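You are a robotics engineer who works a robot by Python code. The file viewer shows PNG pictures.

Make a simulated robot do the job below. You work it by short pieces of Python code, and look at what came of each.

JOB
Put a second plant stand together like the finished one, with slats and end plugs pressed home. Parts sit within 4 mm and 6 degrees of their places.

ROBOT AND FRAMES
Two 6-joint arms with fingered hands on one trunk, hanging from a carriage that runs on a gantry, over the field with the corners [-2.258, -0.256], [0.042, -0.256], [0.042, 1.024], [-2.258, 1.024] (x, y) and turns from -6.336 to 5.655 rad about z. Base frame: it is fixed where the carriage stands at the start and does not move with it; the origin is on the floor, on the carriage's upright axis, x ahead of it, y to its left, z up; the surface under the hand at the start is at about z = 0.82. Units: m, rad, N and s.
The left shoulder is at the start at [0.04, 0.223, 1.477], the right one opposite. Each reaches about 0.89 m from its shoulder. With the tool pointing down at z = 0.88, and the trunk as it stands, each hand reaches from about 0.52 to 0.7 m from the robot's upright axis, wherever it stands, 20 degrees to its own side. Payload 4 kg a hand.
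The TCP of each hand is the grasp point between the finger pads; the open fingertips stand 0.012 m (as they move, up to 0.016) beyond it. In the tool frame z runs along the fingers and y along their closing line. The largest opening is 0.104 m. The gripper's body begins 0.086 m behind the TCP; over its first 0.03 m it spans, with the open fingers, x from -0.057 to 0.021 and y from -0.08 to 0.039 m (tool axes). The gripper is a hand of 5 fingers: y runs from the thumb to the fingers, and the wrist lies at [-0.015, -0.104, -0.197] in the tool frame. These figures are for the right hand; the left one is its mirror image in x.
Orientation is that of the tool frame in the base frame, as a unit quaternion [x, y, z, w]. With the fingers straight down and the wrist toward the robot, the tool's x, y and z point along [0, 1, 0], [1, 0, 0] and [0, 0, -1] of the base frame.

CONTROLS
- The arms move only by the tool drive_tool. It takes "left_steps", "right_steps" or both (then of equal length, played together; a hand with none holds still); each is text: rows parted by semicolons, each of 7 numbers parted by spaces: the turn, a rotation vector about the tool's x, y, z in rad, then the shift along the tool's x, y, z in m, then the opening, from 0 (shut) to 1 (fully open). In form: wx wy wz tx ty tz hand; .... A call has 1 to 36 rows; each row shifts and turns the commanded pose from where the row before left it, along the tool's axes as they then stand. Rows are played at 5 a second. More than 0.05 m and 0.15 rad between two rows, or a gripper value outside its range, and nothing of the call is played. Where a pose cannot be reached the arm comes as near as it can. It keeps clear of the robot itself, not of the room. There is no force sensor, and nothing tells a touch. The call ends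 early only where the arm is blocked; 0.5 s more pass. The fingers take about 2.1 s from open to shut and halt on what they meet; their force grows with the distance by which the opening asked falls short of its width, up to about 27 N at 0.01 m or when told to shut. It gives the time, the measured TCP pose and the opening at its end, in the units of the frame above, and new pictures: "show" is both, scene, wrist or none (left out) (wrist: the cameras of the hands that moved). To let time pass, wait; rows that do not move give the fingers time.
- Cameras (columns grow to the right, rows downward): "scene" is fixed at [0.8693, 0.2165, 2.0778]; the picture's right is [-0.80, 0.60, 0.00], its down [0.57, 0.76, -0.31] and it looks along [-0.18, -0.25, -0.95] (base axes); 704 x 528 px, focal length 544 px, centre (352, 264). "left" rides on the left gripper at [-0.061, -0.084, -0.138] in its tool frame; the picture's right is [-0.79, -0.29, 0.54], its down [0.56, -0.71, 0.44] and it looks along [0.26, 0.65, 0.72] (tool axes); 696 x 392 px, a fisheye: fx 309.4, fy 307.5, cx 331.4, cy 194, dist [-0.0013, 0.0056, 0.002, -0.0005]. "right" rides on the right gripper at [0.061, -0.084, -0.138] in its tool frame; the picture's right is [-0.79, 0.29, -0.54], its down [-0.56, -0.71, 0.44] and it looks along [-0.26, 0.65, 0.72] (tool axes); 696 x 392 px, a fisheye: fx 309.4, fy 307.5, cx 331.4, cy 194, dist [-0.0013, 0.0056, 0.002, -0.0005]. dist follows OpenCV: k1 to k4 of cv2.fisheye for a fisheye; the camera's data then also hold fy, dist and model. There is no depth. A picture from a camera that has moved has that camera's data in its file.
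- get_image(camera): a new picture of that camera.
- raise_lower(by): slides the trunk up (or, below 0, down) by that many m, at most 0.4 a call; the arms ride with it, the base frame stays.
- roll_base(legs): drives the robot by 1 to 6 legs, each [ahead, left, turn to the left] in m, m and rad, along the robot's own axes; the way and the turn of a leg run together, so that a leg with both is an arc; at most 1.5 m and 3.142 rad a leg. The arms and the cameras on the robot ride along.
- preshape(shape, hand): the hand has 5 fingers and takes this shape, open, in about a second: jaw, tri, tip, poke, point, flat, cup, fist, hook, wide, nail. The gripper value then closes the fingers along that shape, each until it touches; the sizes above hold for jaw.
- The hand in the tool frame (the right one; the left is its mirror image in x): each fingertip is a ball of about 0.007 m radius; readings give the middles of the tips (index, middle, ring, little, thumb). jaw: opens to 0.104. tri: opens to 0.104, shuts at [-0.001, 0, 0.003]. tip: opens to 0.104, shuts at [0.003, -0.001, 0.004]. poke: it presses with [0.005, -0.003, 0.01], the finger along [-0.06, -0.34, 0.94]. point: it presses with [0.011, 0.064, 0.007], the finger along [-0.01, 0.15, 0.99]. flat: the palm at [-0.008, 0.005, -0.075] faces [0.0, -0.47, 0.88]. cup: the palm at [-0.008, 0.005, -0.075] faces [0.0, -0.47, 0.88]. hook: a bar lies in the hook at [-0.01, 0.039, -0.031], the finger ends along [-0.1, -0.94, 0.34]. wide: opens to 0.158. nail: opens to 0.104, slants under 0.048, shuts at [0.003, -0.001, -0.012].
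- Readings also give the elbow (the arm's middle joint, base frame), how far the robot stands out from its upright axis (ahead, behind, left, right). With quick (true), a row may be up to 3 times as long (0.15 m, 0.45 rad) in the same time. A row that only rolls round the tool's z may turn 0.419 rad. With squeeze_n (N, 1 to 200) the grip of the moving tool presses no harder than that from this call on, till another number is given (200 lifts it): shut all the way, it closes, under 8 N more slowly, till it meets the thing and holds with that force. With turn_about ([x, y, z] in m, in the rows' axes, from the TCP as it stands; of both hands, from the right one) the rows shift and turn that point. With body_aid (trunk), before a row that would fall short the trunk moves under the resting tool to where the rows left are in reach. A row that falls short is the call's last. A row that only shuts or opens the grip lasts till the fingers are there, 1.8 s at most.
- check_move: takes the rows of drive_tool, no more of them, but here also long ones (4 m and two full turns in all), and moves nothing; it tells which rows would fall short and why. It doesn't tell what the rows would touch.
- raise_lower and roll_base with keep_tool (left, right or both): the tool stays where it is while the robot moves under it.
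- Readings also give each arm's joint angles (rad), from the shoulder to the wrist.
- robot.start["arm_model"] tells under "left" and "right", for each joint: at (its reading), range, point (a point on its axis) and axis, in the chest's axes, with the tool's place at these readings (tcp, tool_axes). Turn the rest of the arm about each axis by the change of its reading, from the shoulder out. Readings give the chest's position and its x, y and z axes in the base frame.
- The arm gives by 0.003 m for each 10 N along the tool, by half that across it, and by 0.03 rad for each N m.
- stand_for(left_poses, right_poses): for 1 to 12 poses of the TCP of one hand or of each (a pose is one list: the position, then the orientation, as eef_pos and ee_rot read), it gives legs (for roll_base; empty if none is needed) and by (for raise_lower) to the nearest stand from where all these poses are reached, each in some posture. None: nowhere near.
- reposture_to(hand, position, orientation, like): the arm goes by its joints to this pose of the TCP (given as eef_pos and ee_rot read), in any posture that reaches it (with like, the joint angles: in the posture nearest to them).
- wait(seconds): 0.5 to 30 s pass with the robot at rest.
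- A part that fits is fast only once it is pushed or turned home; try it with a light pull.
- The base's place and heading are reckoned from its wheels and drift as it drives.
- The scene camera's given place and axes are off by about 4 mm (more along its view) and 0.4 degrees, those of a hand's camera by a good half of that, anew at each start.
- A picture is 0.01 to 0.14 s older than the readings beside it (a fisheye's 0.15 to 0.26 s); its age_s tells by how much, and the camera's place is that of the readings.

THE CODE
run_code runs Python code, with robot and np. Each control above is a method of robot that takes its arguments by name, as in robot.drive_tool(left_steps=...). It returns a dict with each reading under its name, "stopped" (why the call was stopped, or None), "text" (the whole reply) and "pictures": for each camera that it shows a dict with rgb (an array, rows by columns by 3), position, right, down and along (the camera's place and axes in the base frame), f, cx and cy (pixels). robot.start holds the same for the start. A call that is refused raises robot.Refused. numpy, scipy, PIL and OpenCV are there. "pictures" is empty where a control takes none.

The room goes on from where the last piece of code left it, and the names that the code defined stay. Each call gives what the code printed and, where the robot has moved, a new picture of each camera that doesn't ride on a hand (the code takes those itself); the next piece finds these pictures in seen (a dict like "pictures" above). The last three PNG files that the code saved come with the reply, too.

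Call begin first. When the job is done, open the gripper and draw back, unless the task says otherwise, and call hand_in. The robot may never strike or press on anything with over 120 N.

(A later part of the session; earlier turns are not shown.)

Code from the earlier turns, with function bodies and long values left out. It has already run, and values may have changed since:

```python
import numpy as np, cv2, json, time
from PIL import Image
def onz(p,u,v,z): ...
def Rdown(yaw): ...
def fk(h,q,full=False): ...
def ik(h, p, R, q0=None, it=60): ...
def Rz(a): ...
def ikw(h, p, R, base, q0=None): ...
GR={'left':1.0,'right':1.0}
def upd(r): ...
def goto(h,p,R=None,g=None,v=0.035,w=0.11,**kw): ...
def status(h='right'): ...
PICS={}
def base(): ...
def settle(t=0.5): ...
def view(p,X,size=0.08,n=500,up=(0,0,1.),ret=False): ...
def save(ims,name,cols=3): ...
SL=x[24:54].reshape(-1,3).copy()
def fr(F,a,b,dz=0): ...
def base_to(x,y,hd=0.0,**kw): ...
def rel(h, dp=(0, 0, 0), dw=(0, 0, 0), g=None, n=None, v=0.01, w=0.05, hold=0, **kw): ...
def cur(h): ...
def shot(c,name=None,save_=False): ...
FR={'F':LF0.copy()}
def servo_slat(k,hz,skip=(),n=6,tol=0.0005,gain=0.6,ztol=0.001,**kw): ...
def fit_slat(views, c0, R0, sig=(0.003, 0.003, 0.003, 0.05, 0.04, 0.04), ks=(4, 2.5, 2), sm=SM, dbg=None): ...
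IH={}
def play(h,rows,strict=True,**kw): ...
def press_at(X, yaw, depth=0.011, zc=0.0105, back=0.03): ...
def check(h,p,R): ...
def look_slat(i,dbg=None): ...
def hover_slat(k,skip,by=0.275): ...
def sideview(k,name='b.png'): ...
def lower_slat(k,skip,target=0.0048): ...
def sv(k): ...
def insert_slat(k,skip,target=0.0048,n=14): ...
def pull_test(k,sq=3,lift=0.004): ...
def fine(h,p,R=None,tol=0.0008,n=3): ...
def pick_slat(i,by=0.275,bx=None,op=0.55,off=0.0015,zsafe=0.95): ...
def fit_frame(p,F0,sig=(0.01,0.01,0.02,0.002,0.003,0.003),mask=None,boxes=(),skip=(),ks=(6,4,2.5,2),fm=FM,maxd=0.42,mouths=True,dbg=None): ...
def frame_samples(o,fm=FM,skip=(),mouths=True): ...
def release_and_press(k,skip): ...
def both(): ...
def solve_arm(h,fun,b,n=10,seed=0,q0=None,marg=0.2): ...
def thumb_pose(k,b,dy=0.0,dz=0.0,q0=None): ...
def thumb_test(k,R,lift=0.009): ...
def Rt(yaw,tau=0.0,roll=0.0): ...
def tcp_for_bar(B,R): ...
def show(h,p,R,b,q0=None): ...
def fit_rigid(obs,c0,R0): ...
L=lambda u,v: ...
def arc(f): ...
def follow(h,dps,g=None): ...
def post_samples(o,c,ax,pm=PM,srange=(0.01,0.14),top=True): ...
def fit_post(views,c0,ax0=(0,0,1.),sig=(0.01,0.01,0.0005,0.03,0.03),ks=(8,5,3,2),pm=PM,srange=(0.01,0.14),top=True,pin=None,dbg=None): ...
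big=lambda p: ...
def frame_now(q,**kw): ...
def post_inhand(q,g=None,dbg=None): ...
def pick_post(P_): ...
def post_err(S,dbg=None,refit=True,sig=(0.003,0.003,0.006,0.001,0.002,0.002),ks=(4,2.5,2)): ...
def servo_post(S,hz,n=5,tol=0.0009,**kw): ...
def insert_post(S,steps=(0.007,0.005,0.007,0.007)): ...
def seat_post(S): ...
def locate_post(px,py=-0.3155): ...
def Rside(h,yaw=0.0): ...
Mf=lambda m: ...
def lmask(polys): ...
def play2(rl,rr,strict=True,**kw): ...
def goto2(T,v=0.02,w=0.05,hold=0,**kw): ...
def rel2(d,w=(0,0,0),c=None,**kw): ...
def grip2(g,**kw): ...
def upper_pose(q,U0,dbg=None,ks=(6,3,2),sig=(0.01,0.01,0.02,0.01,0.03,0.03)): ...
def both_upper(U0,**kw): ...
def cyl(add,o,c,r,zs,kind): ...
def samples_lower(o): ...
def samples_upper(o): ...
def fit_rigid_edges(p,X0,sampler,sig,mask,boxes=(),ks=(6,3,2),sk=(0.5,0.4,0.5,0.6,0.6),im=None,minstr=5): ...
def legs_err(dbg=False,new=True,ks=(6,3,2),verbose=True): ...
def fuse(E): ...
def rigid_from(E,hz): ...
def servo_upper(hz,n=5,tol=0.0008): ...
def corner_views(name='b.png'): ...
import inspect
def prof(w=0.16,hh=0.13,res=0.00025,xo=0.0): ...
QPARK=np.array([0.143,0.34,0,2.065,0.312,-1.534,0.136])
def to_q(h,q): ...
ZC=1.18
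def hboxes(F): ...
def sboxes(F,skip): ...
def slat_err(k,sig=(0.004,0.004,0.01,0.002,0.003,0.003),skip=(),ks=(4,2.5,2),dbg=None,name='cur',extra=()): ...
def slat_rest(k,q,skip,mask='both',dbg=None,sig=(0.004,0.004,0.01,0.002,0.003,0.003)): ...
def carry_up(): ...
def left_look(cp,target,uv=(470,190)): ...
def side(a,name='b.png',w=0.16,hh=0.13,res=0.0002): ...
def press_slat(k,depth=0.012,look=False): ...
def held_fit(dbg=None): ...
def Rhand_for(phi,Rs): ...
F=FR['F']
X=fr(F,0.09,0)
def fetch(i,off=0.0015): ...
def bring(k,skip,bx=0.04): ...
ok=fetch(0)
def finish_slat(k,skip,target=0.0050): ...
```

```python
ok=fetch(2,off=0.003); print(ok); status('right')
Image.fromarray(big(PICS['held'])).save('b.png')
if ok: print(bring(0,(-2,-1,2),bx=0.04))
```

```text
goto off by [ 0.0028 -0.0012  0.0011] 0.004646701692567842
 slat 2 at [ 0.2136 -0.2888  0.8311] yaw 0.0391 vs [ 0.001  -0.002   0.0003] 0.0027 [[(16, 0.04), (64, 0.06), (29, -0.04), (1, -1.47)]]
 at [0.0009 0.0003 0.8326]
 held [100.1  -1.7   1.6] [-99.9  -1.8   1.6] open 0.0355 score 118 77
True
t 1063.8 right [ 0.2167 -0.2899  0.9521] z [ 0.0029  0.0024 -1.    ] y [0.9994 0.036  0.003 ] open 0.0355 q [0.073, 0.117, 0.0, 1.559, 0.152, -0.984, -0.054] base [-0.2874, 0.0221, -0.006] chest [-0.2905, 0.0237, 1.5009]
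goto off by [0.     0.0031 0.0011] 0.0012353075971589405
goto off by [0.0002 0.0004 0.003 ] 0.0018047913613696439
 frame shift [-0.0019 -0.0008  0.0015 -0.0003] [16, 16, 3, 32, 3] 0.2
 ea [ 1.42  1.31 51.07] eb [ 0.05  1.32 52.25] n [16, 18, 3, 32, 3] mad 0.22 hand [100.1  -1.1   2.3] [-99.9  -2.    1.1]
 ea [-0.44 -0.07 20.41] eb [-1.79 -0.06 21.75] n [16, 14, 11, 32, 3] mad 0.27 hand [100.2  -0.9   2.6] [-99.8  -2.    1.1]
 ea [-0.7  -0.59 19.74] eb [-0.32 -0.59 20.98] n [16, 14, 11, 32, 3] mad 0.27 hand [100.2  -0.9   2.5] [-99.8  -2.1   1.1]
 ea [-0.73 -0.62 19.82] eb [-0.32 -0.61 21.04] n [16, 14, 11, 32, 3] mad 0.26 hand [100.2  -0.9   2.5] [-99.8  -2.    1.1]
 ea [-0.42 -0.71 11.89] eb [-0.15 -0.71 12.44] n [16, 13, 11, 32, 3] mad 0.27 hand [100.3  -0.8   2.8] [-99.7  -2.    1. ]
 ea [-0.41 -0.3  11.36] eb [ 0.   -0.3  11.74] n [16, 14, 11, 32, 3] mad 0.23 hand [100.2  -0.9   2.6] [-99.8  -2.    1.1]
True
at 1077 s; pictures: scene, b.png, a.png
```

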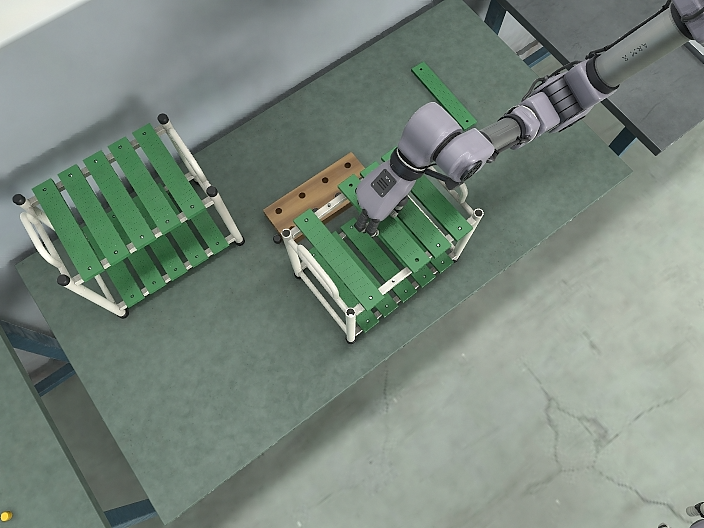

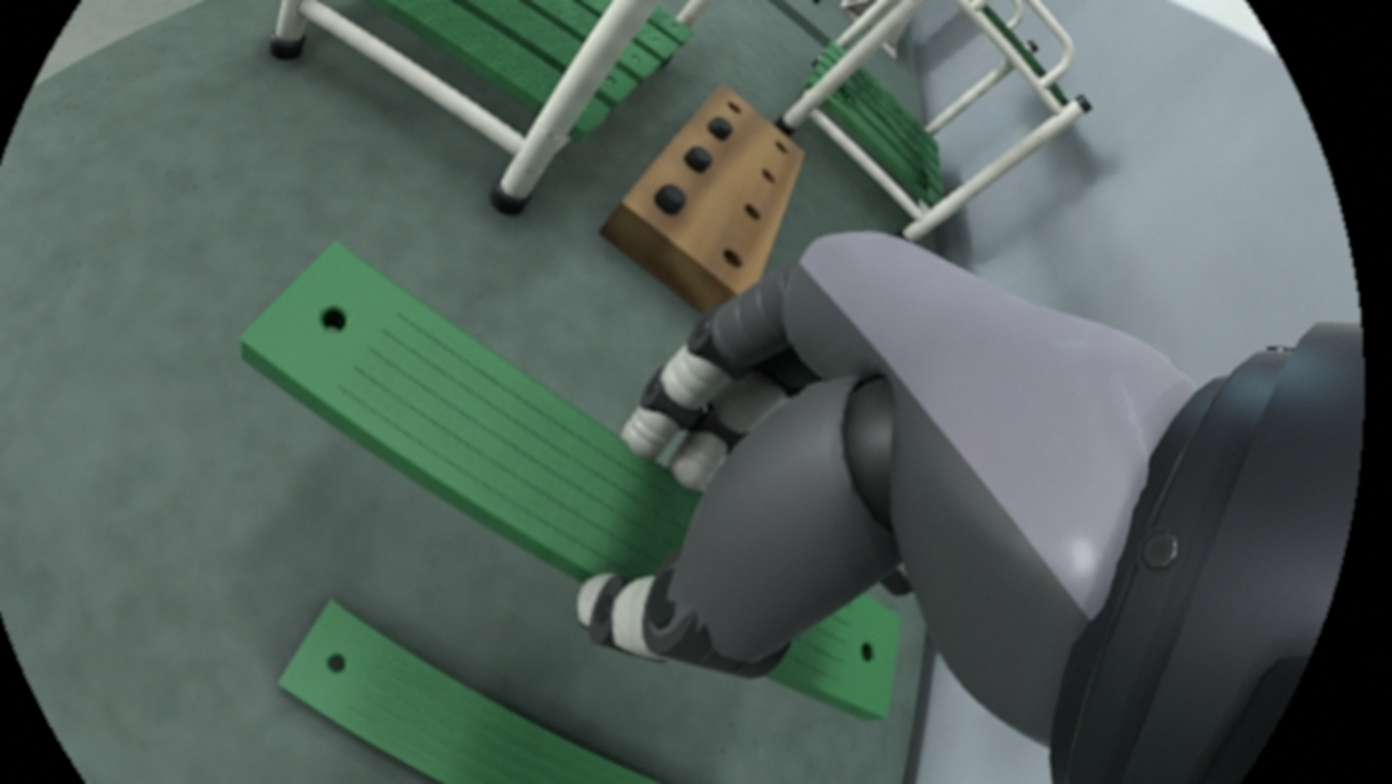

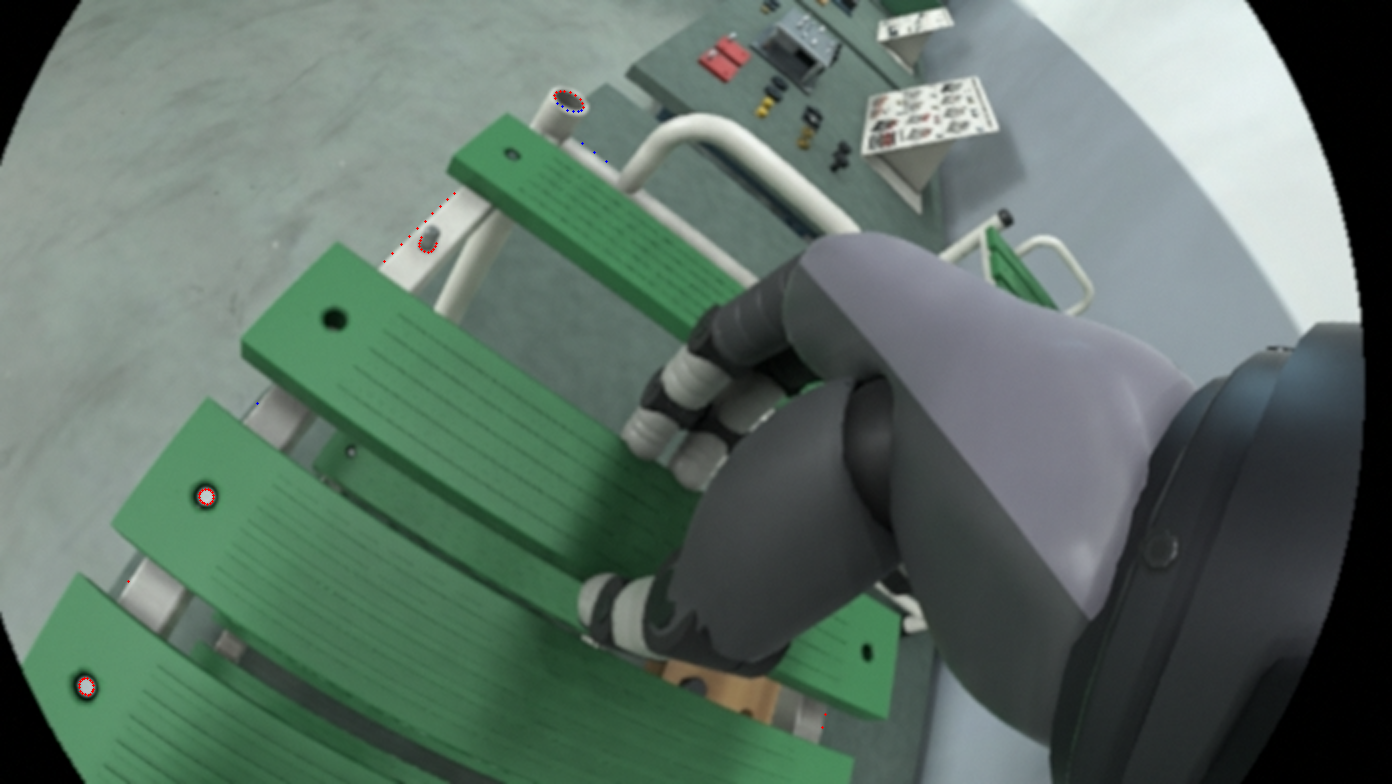

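```python
print(finish_slat(0,(-2,-1,2)))
```

```text
peek ea [-0.35 -0.27 11.26] eb [-0.02 -0.27 11.73] n [16, 14, 11, 32, 3] hand [100.2  -0.9   2.7] [-99.8  -2.    1. ] tcp [ 0.5834 -0.0691  1.1072] open 0.0355
 peek ea [0.24 0.57 8.84] eb [0.56 0.57 9.61] n [16, 14, 11, 32, 3] hand [100.3  -0.8   2.8] [-99.7  -2.    1. ] tcp [ 0.5841 -0.0678  1.1053] open 0.0355
 peek ea [-1.16  0.53  7.87] eb [-0.59  0.53  6.77] n [16, 13, 11, 32, 3] hand [100.3  -0.9   2. ] [-99.7  -1.9   1.9] tcp [ 0.5827 -0.0682  1.1032] open 0.0355
 peek ea [-0.49  0.81  7.51] eb [-0.39  0.85  3.16] n [16, 13, 11, 32, 3] hand [100.1  -0.8   0.3] [-99.8  -2.1   3.5] tcp [ 0.5831 -0.0678  1.1014] open 0.0354
 peek ea [-0.31  0.84  7.17] eb [-0.3   0.87  3.23] n [16, 13, 11, 32, 3] hand [100.2  -0.7   0.5] [-99.8  -2.2   3.3] tcp [ 0.5829 -0.0676  1.1006] open 0.0356
inserted True
 rest 0 [-0.34  0.19  1.84] [-0.2   0.19  0.62] [16, 12, 11, 48, 3] [[(26, -0.7), (71, -0.03), (36, -0.0), (1, -0.74)]]
goto off by [ 0.0021 -0.0003  0.0026] 0.005535695219061912
 pressed [array([ 4.7, -1.4, 11.5]), array([ 4.6,  0.7, 12. ])]
True
at 1106 s; pictures: scene, b.png
```

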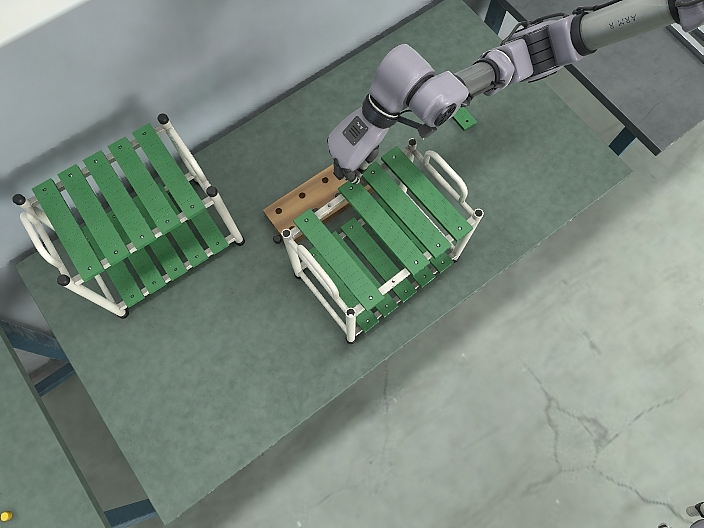

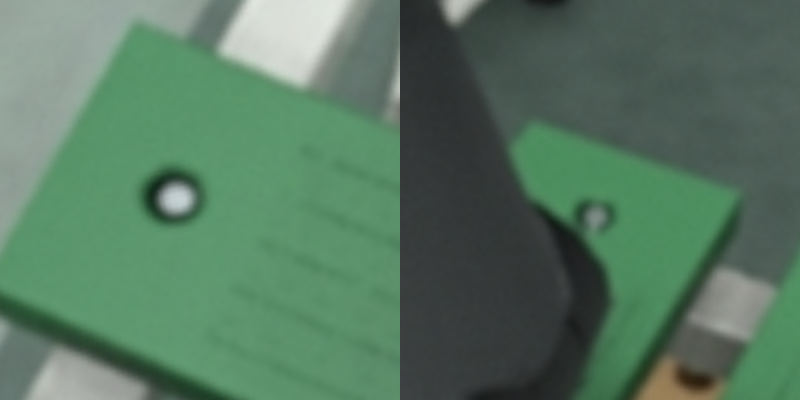

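```python
ok=fetch(3,off=0.0015); print(ok); status('right')
if ok: print(bring(1,(-2,-1,0,2),bx=0.04))
```

```text
goto off by [-0.0005 -0.003   0.0008] 0.0029801864318852772
 slat 3 at [ 0.1466 -0.3449  0.8312] yaw -0.0224 vs [ 0.0008 -0.0022  0.0004] 0.0004 [[(16, -0.16), (64, 0.04), (24, -0.04), (3, -1.29)]]
 at [0.0015 0.0021 0.8332]
 held [98.1 -0.7  1.9] [-101.8   -1.6    1.9] open 0.0363 score 114 72
True
t 1131.9 right [ 0.1473 -0.3445  0.9533] z [ 0.0006 -0.0055 -1.    ] y [ 0.9998 -0.0224  0.0007] open 0.0363 q [0.093, 0.14, 0.0, 1.525, 0.124, -0.972, 0.017] base [-0.3668, -0.0129, 0.002] chest [-0.3683, -0.0156, 1.5013]
 frame shift [ 0.0006  0.0011  0.0022 -0.0003] [16, 9, 0, 32, 3] 0.18
 ea [-1.67 -6.03 45.98] eb [-0.72 -6.02 48.25] n [16, 9, 0, 32, 3] mad 0.19 hand [97.9 -1.6  2.8] [-102.1    0.1    1.6]
 ea [-1.14  0.44 21.19] eb [-0.45  0.45 23.08] n [16, 6, 0, 32, 3] mad 0.26 hand [97.8 -1.6  2.6] [-102.2   -0.1    1.8]
 ea [ 0.37  0.76 19.58] eb [-0.78  0.77 20.11] n [16, 6, 0, 32, 3] mad 0.26 hand [98.1 -0.7  2.8] [-101.9   -1.     1.7]
 ea [ 0.33  0.75 19.65] eb [-0.78  0.75 20.07] n [16, 6, 0, 32, 3] mad 0.26 hand [98.1 -0.7  2.7] [-101.9   -1.     1.7]
 ea [ 1.12 -0.06 12.19] eb [ 0.29 -0.06 11.97] n [16, 5, 0, 32, 3] mad 0.28 hand [97.9 -0.8  2.3] [-102.1   -0.9    1.8]
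 ea [-0.48 -0.19 11.9 ] eb [-1.29 -0.19 11.2 ] n [16, 4, 0, 32, 3] mad 0.3 hand [97.8 -0.9  2.1] [-102.2   -0.9    1.8]
 ea [ 3.13  1.79 11.73] eb [-4.02  1.92 12.6 ] n [16, 5, 0, 32, 3] mad 0.26 hand [99.   2.9  3.2] [-100.8   -5.1    1.4]
 ea [-1.09 -0.4  12.61] eb [ 1.16 -0.39 12.68] n [16, 3, 0, 32, 3] mad 0.25 hand [98.3  1.3  2.3] [-101.6   -3.6    1.6]
 ea [-3.68 -1.13 12.45] eb [ 3.96 -0.98 12.03] n [16, 5, 0, 32, 3] mad 0.28 hand [97.6 -2.1  2.2] [-102.3    0.2    2. ]
 ea [ 1.4   0.46 12.27] eb [ 0.35  0.47 11.58] n [16, 5, 0, 32, 3] mad 0.3 hand [97.9 -0.8  2. ] [-102.1   -1.3    2. ]
 ea [ 0.66 -0.23 12.04] eb [-0.3  -0.23 11.24] n [16, 5, 0, 32, 3] mad 0.27 hand [97.9 -0.9  1.9] [-102.1   -1.3    2.1]
True
at 1151 s; pictures: scene, a.png
```

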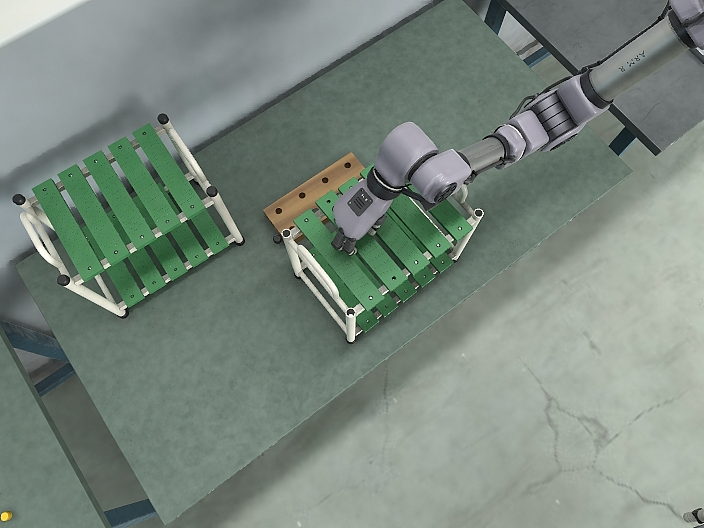

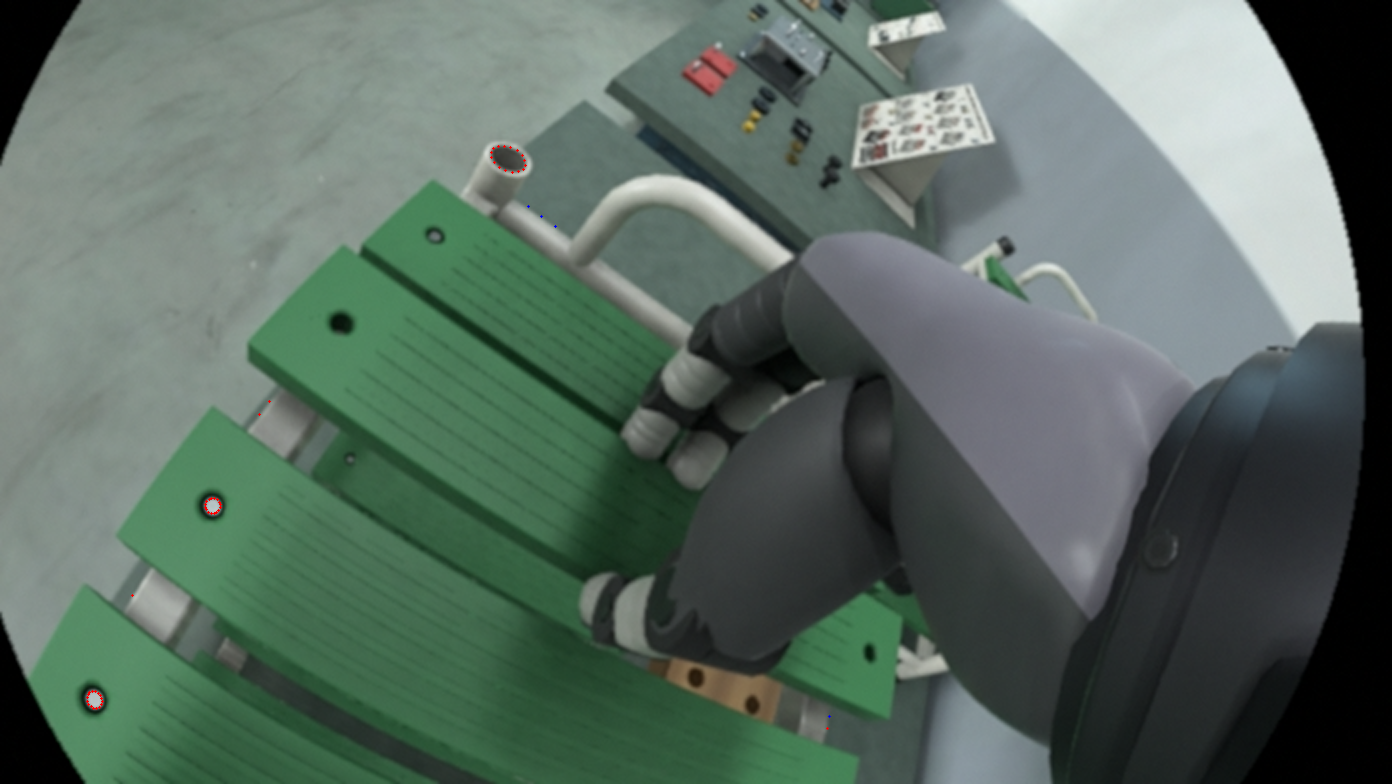

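```python
print(finish_slat(1,(-2,-1,0,2),target=0.0055))
```

```text
peek ea [ 0.7  -0.22 11.98] eb [-0.28 -0.22 11.24] n [16, 5, 0, 32, 3] hand [97.9 -0.8  2. ] [-102.1   -1.2    2.1] tcp [ 0.6399 -0.0637  1.1079] open 0.0355
 peek ea [ 0.63 -0.25  9.88] eb [-0.28 -0.25  8.62] n [16, 4, 0, 32, 3] hand [97.9 -0.9  1.9] [-102.1   -1.3    2. ] tcp [ 0.6396 -0.0629  1.1051] open 0.0355
 peek ea [ 0.66 -0.05  8.19] eb [-0.44 -0.05  7.99] n [16, 5, 0, 32, 3] hand [98.  -0.7  2.3] [-102.    -1.3    1.9] tcp [ 0.6394 -0.0636  1.1037] open 0.0355
 peek ea [0.71 0.4  5.54] eb [-1.04  0.41  5.23] n [16, 4, 0, 32, 3] hand [98.4 -0.3  2.4] [-101.6   -1.8    1.9] tcp [ 0.6399 -0.0636  1.1021] open 0.0356
inserted True
 rest 1 [-0.   -0.13  1.43] [-0.64 -0.13  0.9 ] [16, 3, 0, 48, 3] [[(26, -0.57), (71, -0.02), (39, 0.01), (3, -0.72)]]
 pressed [array([ 3.9, -0.9, 10.8]), array([ 5.1, -4.3, 11. ])]
True
at 1177 s; pictures: scene, b.png
```

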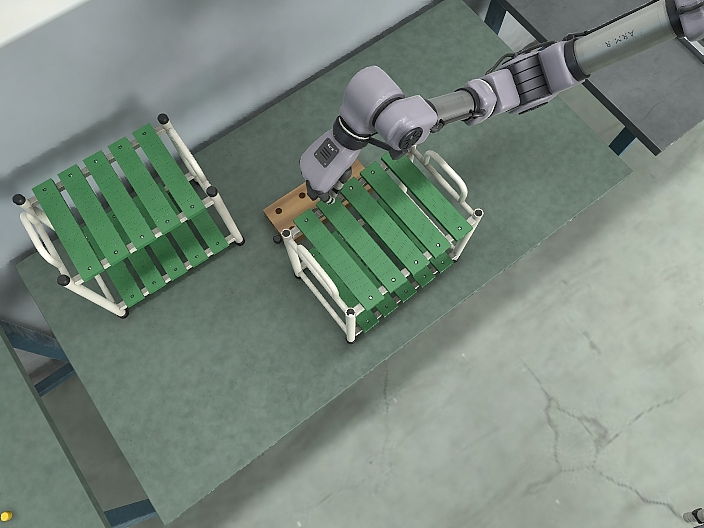

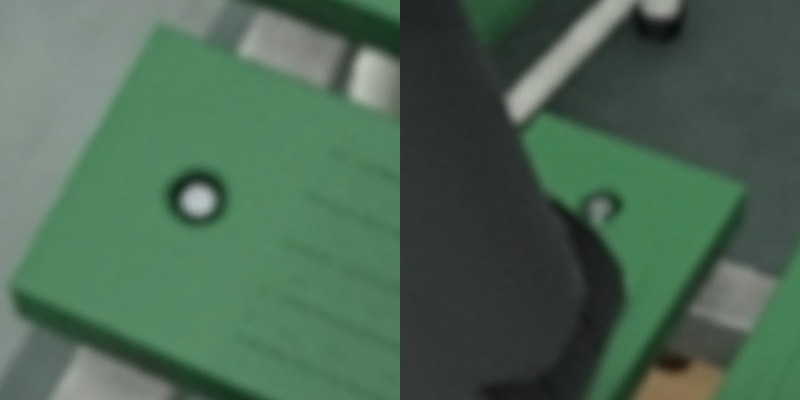

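```python
carry_up()
sc=shot('scene','sc')
FS=np.array([onz(sc,uv,1.108) for uv in [(163.5,119),(18.5,199.5),(62.5,279),(212,191)]]); print(FS)
for uv,z in [((277.5,239.5),0.845),((279,211),0.852),((302,195.5),0.862),((325,180),0.862),((347.5,165),0.862)]: print(uv,onz(sc,uv,z))
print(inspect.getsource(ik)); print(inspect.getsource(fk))
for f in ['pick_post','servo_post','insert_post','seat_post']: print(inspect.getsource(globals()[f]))
Image.fromarray(cv2.resize(sc['rgb'][130:290,220:400],None,fx=6,fy=6,interpolation=cv2.INTER_CUBIC)).save('a.png')
```

```text
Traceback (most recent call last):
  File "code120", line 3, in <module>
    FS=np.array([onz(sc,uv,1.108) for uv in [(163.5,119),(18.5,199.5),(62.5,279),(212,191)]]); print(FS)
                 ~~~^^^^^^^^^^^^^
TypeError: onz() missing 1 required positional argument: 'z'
at 1178 s; pictures: scene
```

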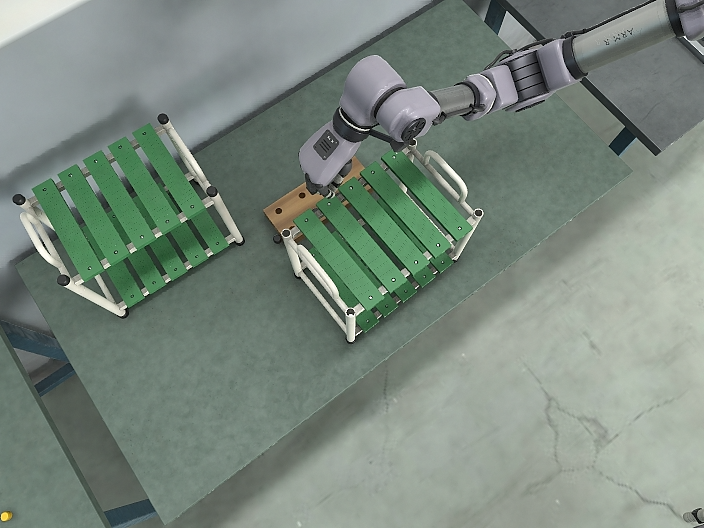

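```python
FS=np.array([onz(sc,*uv,1.108) for uv in [(163.5,119),(18.5,199.5),(62.5,279),(212,191)]]); print(FS)
for uv,z in [((277.5,239.5),0.845),((279,211),0.852),((302,195.5),0.862),((325,180),0.862),((347.5,165),0.862)]: print(uv,onz(sc,*uv,z))
Image.fromarray(cv2.resize(sc['rgb'][130:290,220:400],None,fx=6,fy=6,interpolation=cv2.INTER_CUBIC)).save('a.png')
```

```text
[[ 0.8079 -0.516   1.108 ]
 [ 1.1281 -0.5279  1.108 ]
 [ 1.1342 -0.3307  1.108 ]
 [ 0.8144 -0.3179  1.108 ]]
(277.5, 239.5) [ 0.7403 -0.2589  0.845 ]
(279, 211) [ 0.6961 -0.3158  0.852 ]
(302, 195.5) [ 0.6289 -0.3119  0.862 ]
(325, 180) [ 0.5589 -0.3125  0.862 ]
(347.5, 165) [ 0.4894 -0.3127  0.862 ]
at 1178 s; pictures: a.png
```

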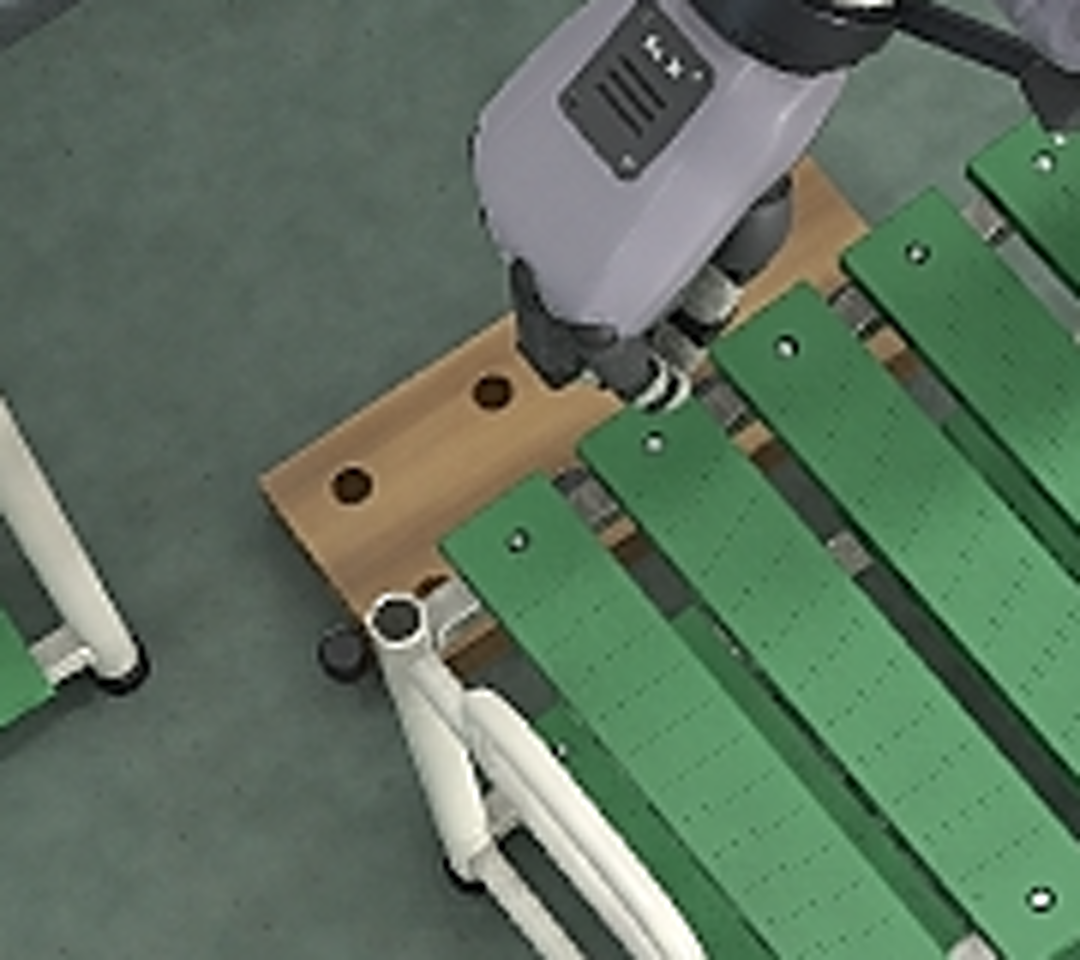

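```python
def obstacles():
    F=FR['F']; out=[]
    for c,yaw,top in ((np.array(F[:2]),F[2],1.0995),(FS[:,:2].mean(0),-0.035,1.112)):
        R=Rz(yaw); C=np.array([c[0],c[1],0])
        out.append((C+[0,0,(0.82+top)/2],R,np.array([0.17,0.11,(top-0.82)/2])))
        out.append((C+[0,0,(0.82+1.095)/2],R,np.array([0.134,0.117,(1.095-0.82)/2])))
        for a in (-.16,.16): out.append((C+R@[a,0,1.11],R,np.array([0.006,0.061,0.031])))
    out.append((np.array([0.5,-0.72,1.5]),np.eye(3),np.array([3,0.1,1.5])))
    return out
HS=[('cam',(0.066,-0.095,-0.15),0.03),('flange',(-0.015,-0.06,-0.125),0.045),('palm',(-0.02,-0.025,-0.10),0.04),('palm2',(-0.02,0.015,-0.085),0.035),('mid',(-0.01,0.045,-0.033),0.01),('idx',(0.01,0.034,-0.038),0.01),('thumb',(0,-0.038,-0.052),0.012),('little',(-0.046,0.02,-0.045),0.011),('little2',(-0.044,-0.002,-0.045),0.01),('ring',(-0.029,0.022,-0.034),0.009)]
def clearance(p,R,b,q0=None,verbose=True):
    q,err,marg,sv,pts=ikw('right',p,R,b,np.array([0.3,0.2,0,1.3,0.3,-1.2,-0.3]) if q0 is None else q0)
    S_=[(n,np.array(p)+R@np.array(v),r) for n,v,r in HS]+[('wrist',pts[4],0.07)]
    S_+=[('fore',pts[2]+(pts[4]-pts[2])*t,0.052) for t in np.linspace(0,0.85,8)]+[('elbow',pts[2],0.07)]
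    best={}
    for n,c,r in S_:
        for j,(C,Rb,hh) in enumerate(obstacles()):
            d=np.linalg.norm(np.maximum(np.abs((c-C)@Rb)-hh,0))-r
            if d<best.get(n,(9,))[0]: best[n]=(d,j)
    w=sorted(best.items(),key=lambda t:t[1][0])[:3]
    if verbose: print('  err %.4f marg %.2f sv %.3f q %s elbow %s'%(err,marg,sv,np.round(q,2),np.round(pts[2],2)),[(n,round(d*1000),j) for n,(d,j) in w])
    return q,err,marg,w[0][1][0]
for P_,psi,b_ in [((0.486,-0.255),0.6,(0.0,0.0,0,1.42)),((0.626,-0.255),0.6,(0.04,0.0,0,1.38)),((0.626,-0.255),0.785,(0.04,-0.05,0,1.38)),((0.739,-0.26),1.4,(0.04,-0.12,0,1.2)),((0.739,-0.26),1.4,(0.04,-0.10,0.4,1.35)),((0.739,-0.26),1.4,(0.04,-0.15,0.6,1.38))]:
    print(P_,psi,b_)
    for z in (0.843,0.95,1.05): clearance((P_[0],P_[1],z),Rdown(psi),b_)
    for dz in (0.1,0.15): clearance((P_[0],P_[1],1.05+dz),Rdown(psi),(*b_[:3],b_[3]+dz))
```

```text
(0.486, -0.255) 0.6 (0.0, 0.0, 0, 1.42)
  err 0.0000 marg 0.52 sv 0.114 q [ 0.08  0.12  0.    1.53  0.51 -1.09 -0.7 ] elbow [ 0.1  -0.26  1.08] [('idx', 30, 1), ('palm2', 41, 1), ('mid', 41, 1)]
  err 0.0000 marg 0.56 sv 0.109 q [ 0.09  0.16  0.    1.85  0.49 -1.38 -0.52] elbow [ 0.1  -0.28  1.08] [('idx', 30, 1), ('palm2', 41, 1), ('mid', 41, 1)]
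  err 0.0000 marg 0.37 sv 0.086 q [ 0.18  0.2   0.    2.07  0.54 -1.64 -0.37] elbow [ 0.13 -0.29  1.09] [('idx', 30, 1), ('mid', 41, 1), ('palm2', 51, 1)]
  err 0.0000 marg 0.37 sv 0.086 q [ 0.18  0.2   0.    2.07  0.54 -1.64 -0.37] elbow [ 0.13 -0.29  1.19] [('idx', 90, 0), ('mid', 92, 0), ('ring', 110, 1)]
  err 0.0000 marg 0.37 sv 0.086 q [ 0.18  0.2   0.    2.07  0.54 -1.64 -0.37] elbow [ 0.13 -0.29  1.24] [('mid', 136, 0), ('idx', 136, 0), ('ring', 151, 0)]
(0.626, -0.255) 0.6 (0.04, 0.0, 0, 1.38)
  err 0.0000 marg 0.50 sv 0.108 q [ 0.39  0.1   0.    1.24  0.5  -1.12 -0.71] elbow [ 0.24 -0.26  1.07] [('idx', 35, 1), ('cam', 37, 1), ('palm2', 46, 1)]
  err 0.0000 marg 0.52 sv 0.127 q [ 0.41  0.12  0.    1.55  0.47 -1.41 -0.56] elbow [ 0.24 -0.26  1.08] [('idx', 35, 1), ('cam', 37, 1), ('palm2', 46, 1)]
  err 0.0000 marg 0.34 sv 0.115 q [ 0.51  0.14  0.    1.73  0.49 -1.66 -0.44] elbow [ 0.27 -0.27  1.1 ] [('idx', 35, 1), ('mid', 46, 1), ('palm2', 55, 1)]
  err 0.0000 marg 0.34 sv 0.115 q [ 0.51  0.14  0.    1.73  0.49 -1.66 -0.44] elbow [ 0.27 -0.27  1.2 ] [('idx', 93, 0), ('mid', 94, 1), ('ring', 114, 1)]
  err 0.0000 marg 0.34 sv 0.115 q [ 0.51  0.14  0.    1.73  0.49 -1.66 -0.44] elbow [ 0.27 -0.27  1.25] [('mid', 138, 0), ('idx', 138, 0), ('ring', 154, 1)]
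(0.626, -0.255) 0.785 (0.04, -0.05, 0, 1.38)
  err 0.0000 marg 0.42 sv 0.105 q [ 0.43  0.02  0.    1.2   0.5  -1.19 -0.87] elbow [ 0.25 -0.28  1.08] [('idx', 31, 1), ('mid', 38, 1), ('palm2', 41, 1)]
  err 0.0000 marg 0.43 sv 0.129 q [ 0.45  0.03  0.    1.52  0.47 -1.48 -0.72] elbow [ 0.26 -0.28  1.08] [('idx', 31, 1), ('mid', 38, 1), ('palm2', 41, 1)]
  err 0.0000 marg 0.28 sv 0.118 q [ 0.54  0.03  0.    1.69  0.48 -1.73 -0.6 ] elbow [ 0.28 -0.28  1.1 ] [('idx', 31, 1), ('mid', 38, 1), ('palm2', 51, 1)]
  err 0.0000 marg 0.28 sv 0.118 q [ 0.54  0.03  0.    1.69  0.48 -1.73 -0.6 ] elbow [ 0.28 -0.28  1.2 ] [('mid', 90, 0), ('idx', 91, 0), ('ring', 109, 1)]
  err 0.0000 marg 0.28 sv 0.118 q [ 0.54  0.03  0.    1.69  0.48 -1.73 -0.6 ] elbow [ 0.28 -0.28  1.25] [('mid', 135, 0), ('idx', 137, 0), ('ring', 150, 0)]
(0.739, -0.26) 1.4 (0.04, -0.12, 0, 1.2)
  err 0.0117 marg 0.36 sv 0.015 q [ 1.18 -0.04  0.    0.44  0.61 -1.47 -1.37] elbow [ 0.41 -0.33  1.1 ] [('wrist', 11, 4), ('palm', 14, 4), ('flange', 16, 4)]
  err 0.0000 marg 0.35 sv 0.025 q [ 1.29 -0.04  0.    0.55  0.62 -1.66 -1.25] elbow [ 0.42 -0.33  1.13] [('wrist', 1, 6), ('palm', 14, 4), ('flange', 16, 4)]
  err 0.0000 marg 0.22 sv 0.026 q [ 1.43 -0.04  0.    0.56  0.64 -1.79 -1.15] elbow [ 0.42 -0.33  1.18] [('palm', 26, 4), ('little2', 34, 4), ('flange', 35, 6)]
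  err 0.0000 marg 0.22 sv 0.026 q [ 1.43 -0.04  0.    0.56  0.64 -1.79 -1.15] elbow [ 0.42 -0.33  1.28] [('little2', 84, 4), ('mid', 85, 0), ('little', 92, 4)]
  err 0.0000 marg 0.22 sv 0.026 q [ 1.43 -0.04  0.    0.56  0.64 -1.79 -1.15] elbow [ 0.42 -0.33  1.33] [('mid', 122, 3), ('little2', 128, 6), ('idx', 131, 3)]
(0.739, -0.26) 1.4 (0.04, -0.1, 0.4, 1.35)
  err 0.0000 marg 0.66 sv 0.036 q [ 0.72  0.42  0.    0.71  0.96 -1.35 -1.42] elbow [ 0.43 -0.33  1.13] [('wrist', -3, 4), ('palm', 14, 4), ('flange', 16, 4)]
  err 0.0000 marg 0.43 sv 0.076 q [ 0.63  0.51  0.    1.17  1.01 -1.57 -1.12] elbow [ 0.42 -0.37  1.13] [('wrist', 1, 6), ('palm', 14, 4), ('flange', 16, 4)]
  err 0.0000 marg 0.26 sv 0.083 q [ 0.7   0.57  0.    1.35  1.08 -1.74 -0.93] elbow [ 0.43 -0.38  1.15] [('palm', 26, 4), ('little2', 34, 4), ('flange', 35, 6)]
  err 0.0000 marg 0.26 sv 0.083 q [ 0.7   0.57  0.    1.35  1.08 -1.74 -0.93] elbow [ 0.43 -0.38  1.25] [('little2', 84, 4), ('mid', 85, 0), ('little', 92, 4)]
  err 0.0000 marg 0.26 sv 0.083 q [ 0.7   0.57  0.    1.35  1.08 -1.74 -0.93] elbow [ 0.43 -0.38  1.3 ] [('mid', 122, 3), ('little2', 128, 6), ('idx', 131, 3)]
(0.739, -0.26) 1.4 (0.04, -0.15, 0.6, 1.38)
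  err 0.0000 marg 0.78 sv 0.057 q [ 0.43  0.58  0.    0.96  1.14 -1.23 -1.26] elbow [ 0.43 -0.38  1.13] [('wrist', -3, 4), ('palm', 14, 4), ('flange', 16, 4)]
  err 0.0000 marg 0.65 sv 0.080 q [ 0.34  0.73  0.    1.36  1.22 -1.36 -0.96] elbow [ 0.42 -0.44  1.15] [('wrist', 1, 6), ('palm', 14, 4), ('flange', 16, 4)]
  err 0.0000 marg 0.55 sv 0.074 q [ 0.37  0.87  0.    1.55  1.32 -1.46 -0.76] elbow [ 0.44 -0.47  1.18] [('palm', 26, 4), ('little2', 34, 4), ('flange', 35, 6)]
  err 0.0000 marg 0.55 sv 0.074 q [ 0.37  0.87  0.    1.55  1.32 -1.46 -0.76] elbow [ 0.44 -0.47  1.28] [('elbow', 82, 8), ('little2', 84, 4), ('mid', 85, 0)]
  err 0.0000 marg 0.55 sv 0.074 q [ 0.37  0.87  0.    1.55  1.32 -1.46 -0.76] elbow [ 0.44 -0.47  1.33] [('elbow', 82, 8), ('fore', 100, 8), ('mid', 122, 3)]
at 1178 s; pictures: none, as the robot has not moved
```

```python
base_to(0.04,-0.02); settle(); PSI=0.7
print(check('right',(0.60,-0.30,ZC),Rdown(PSI)))
goto('right',(0.60,-0.30,ZC),Rdown(PSI),g=0.33)
upd(robot.raise_lower(by=1.38-base()[3])); settle(); status('right')
goto('right',(0.60,-0.29,0.93),Rdown(PSI),v=0.025); settle(); status('right')
q1=shot('right','p1',True)
```

```text
every row is in reach
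t 1185.9 right [ 0.602  -0.3014  1.0557] z [-0.0036 -0.002  -1.    ] y [ 0.7647  0.6444 -0.004 ] open 0.0333 q [0.463, 0.278, 0.0, 1.805, 0.681, -1.702, -0.468] base [0.0421, -0.0132, 0.002] chest [0.0419, -0.0167, 1.3792]
t 1188.0 right [ 0.6005 -0.2879  0.9278] z [ 0.0054  0.0007 -1.    ] y [0.7659 0.6429 0.0046] open 0.0333 q [0.33, 0.19, 0.0, 1.592, 0.593, -1.405, -0.656] base [0.0421, -0.0132, 0.002] chest [0.0419, -0.0167, 1.3792]
at 1188 s; pictures: scene, p1.png
```

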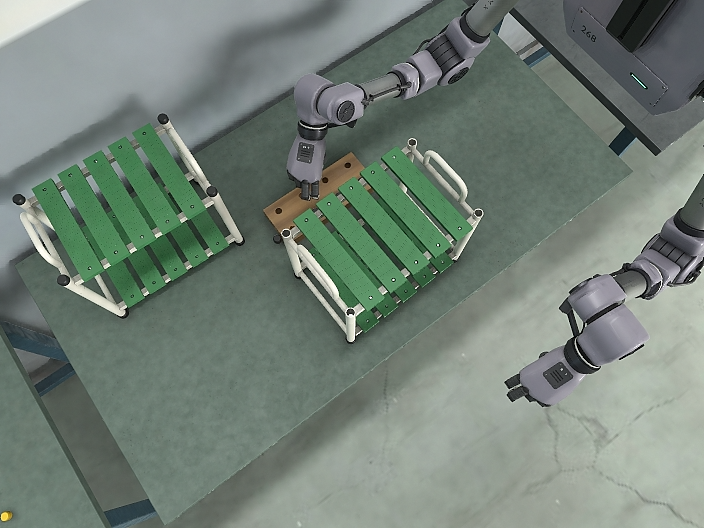

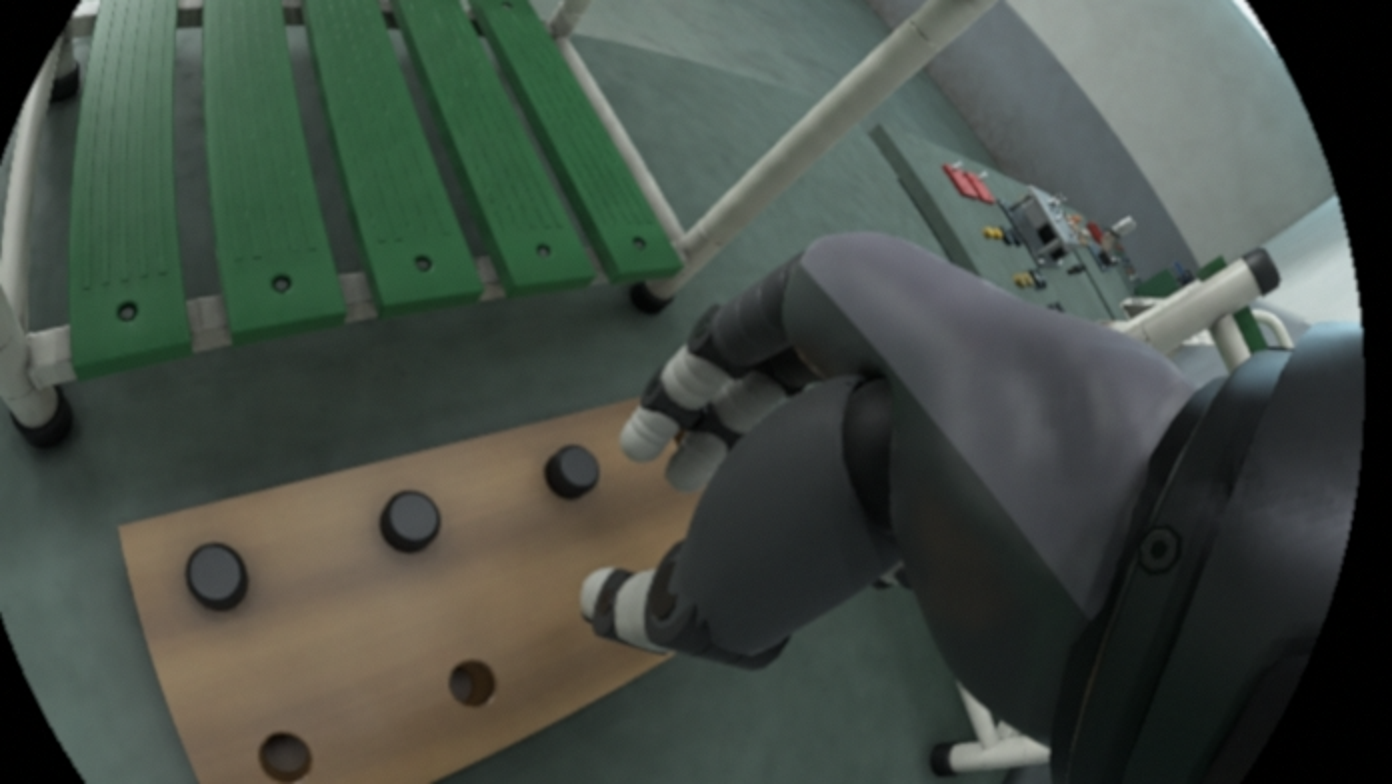

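```python
clearance((0.70,-0.34,0.93),Rdown(0.45),base())
goto('right',(0.50,-0.29,0.89),Rdown(PSI),v=0.025); settle(); q2=shot('right','p2')
goto('right',(0.60,-0.33,0.93),Rdown(0.45),v=0.025); goto('right',(0.70,-0.34,0.93),Rdown(0.45),v=0.025); settle(); q3=shot('right','p3',True)
PG=[np.array([0.486+0.07*i,-0.255,0.858]) for i in range(3)]+[np.array([0.74,-0.259,0.84])]
save([view(q,P_,0.05,400) for q,P_ in ((q1,PG[0]),(q1,PG[1]),(q1,PG[2]),(q2,PG[0]),(q2,PG[1]),(q2,PG[2]),(q3,PG[1]),(q3,PG[2]),(q3,PG[3]))],'a.png',3)
```

```text
err 0.0000 marg 0.60 sv 0.091 q [ 0.64  0.2   0.    1.1   0.5  -1.19 -0.58] elbow [ 0.31 -0.31  1.13] [('palm2', 46, 4), ('mid', 49, 4), ('little', 54, 4)]
goto off by [ 0.0007 -0.001   0.0031] 0.0064014946023100575
at 1193 s; pictures: scene, p3.png, a.png
```

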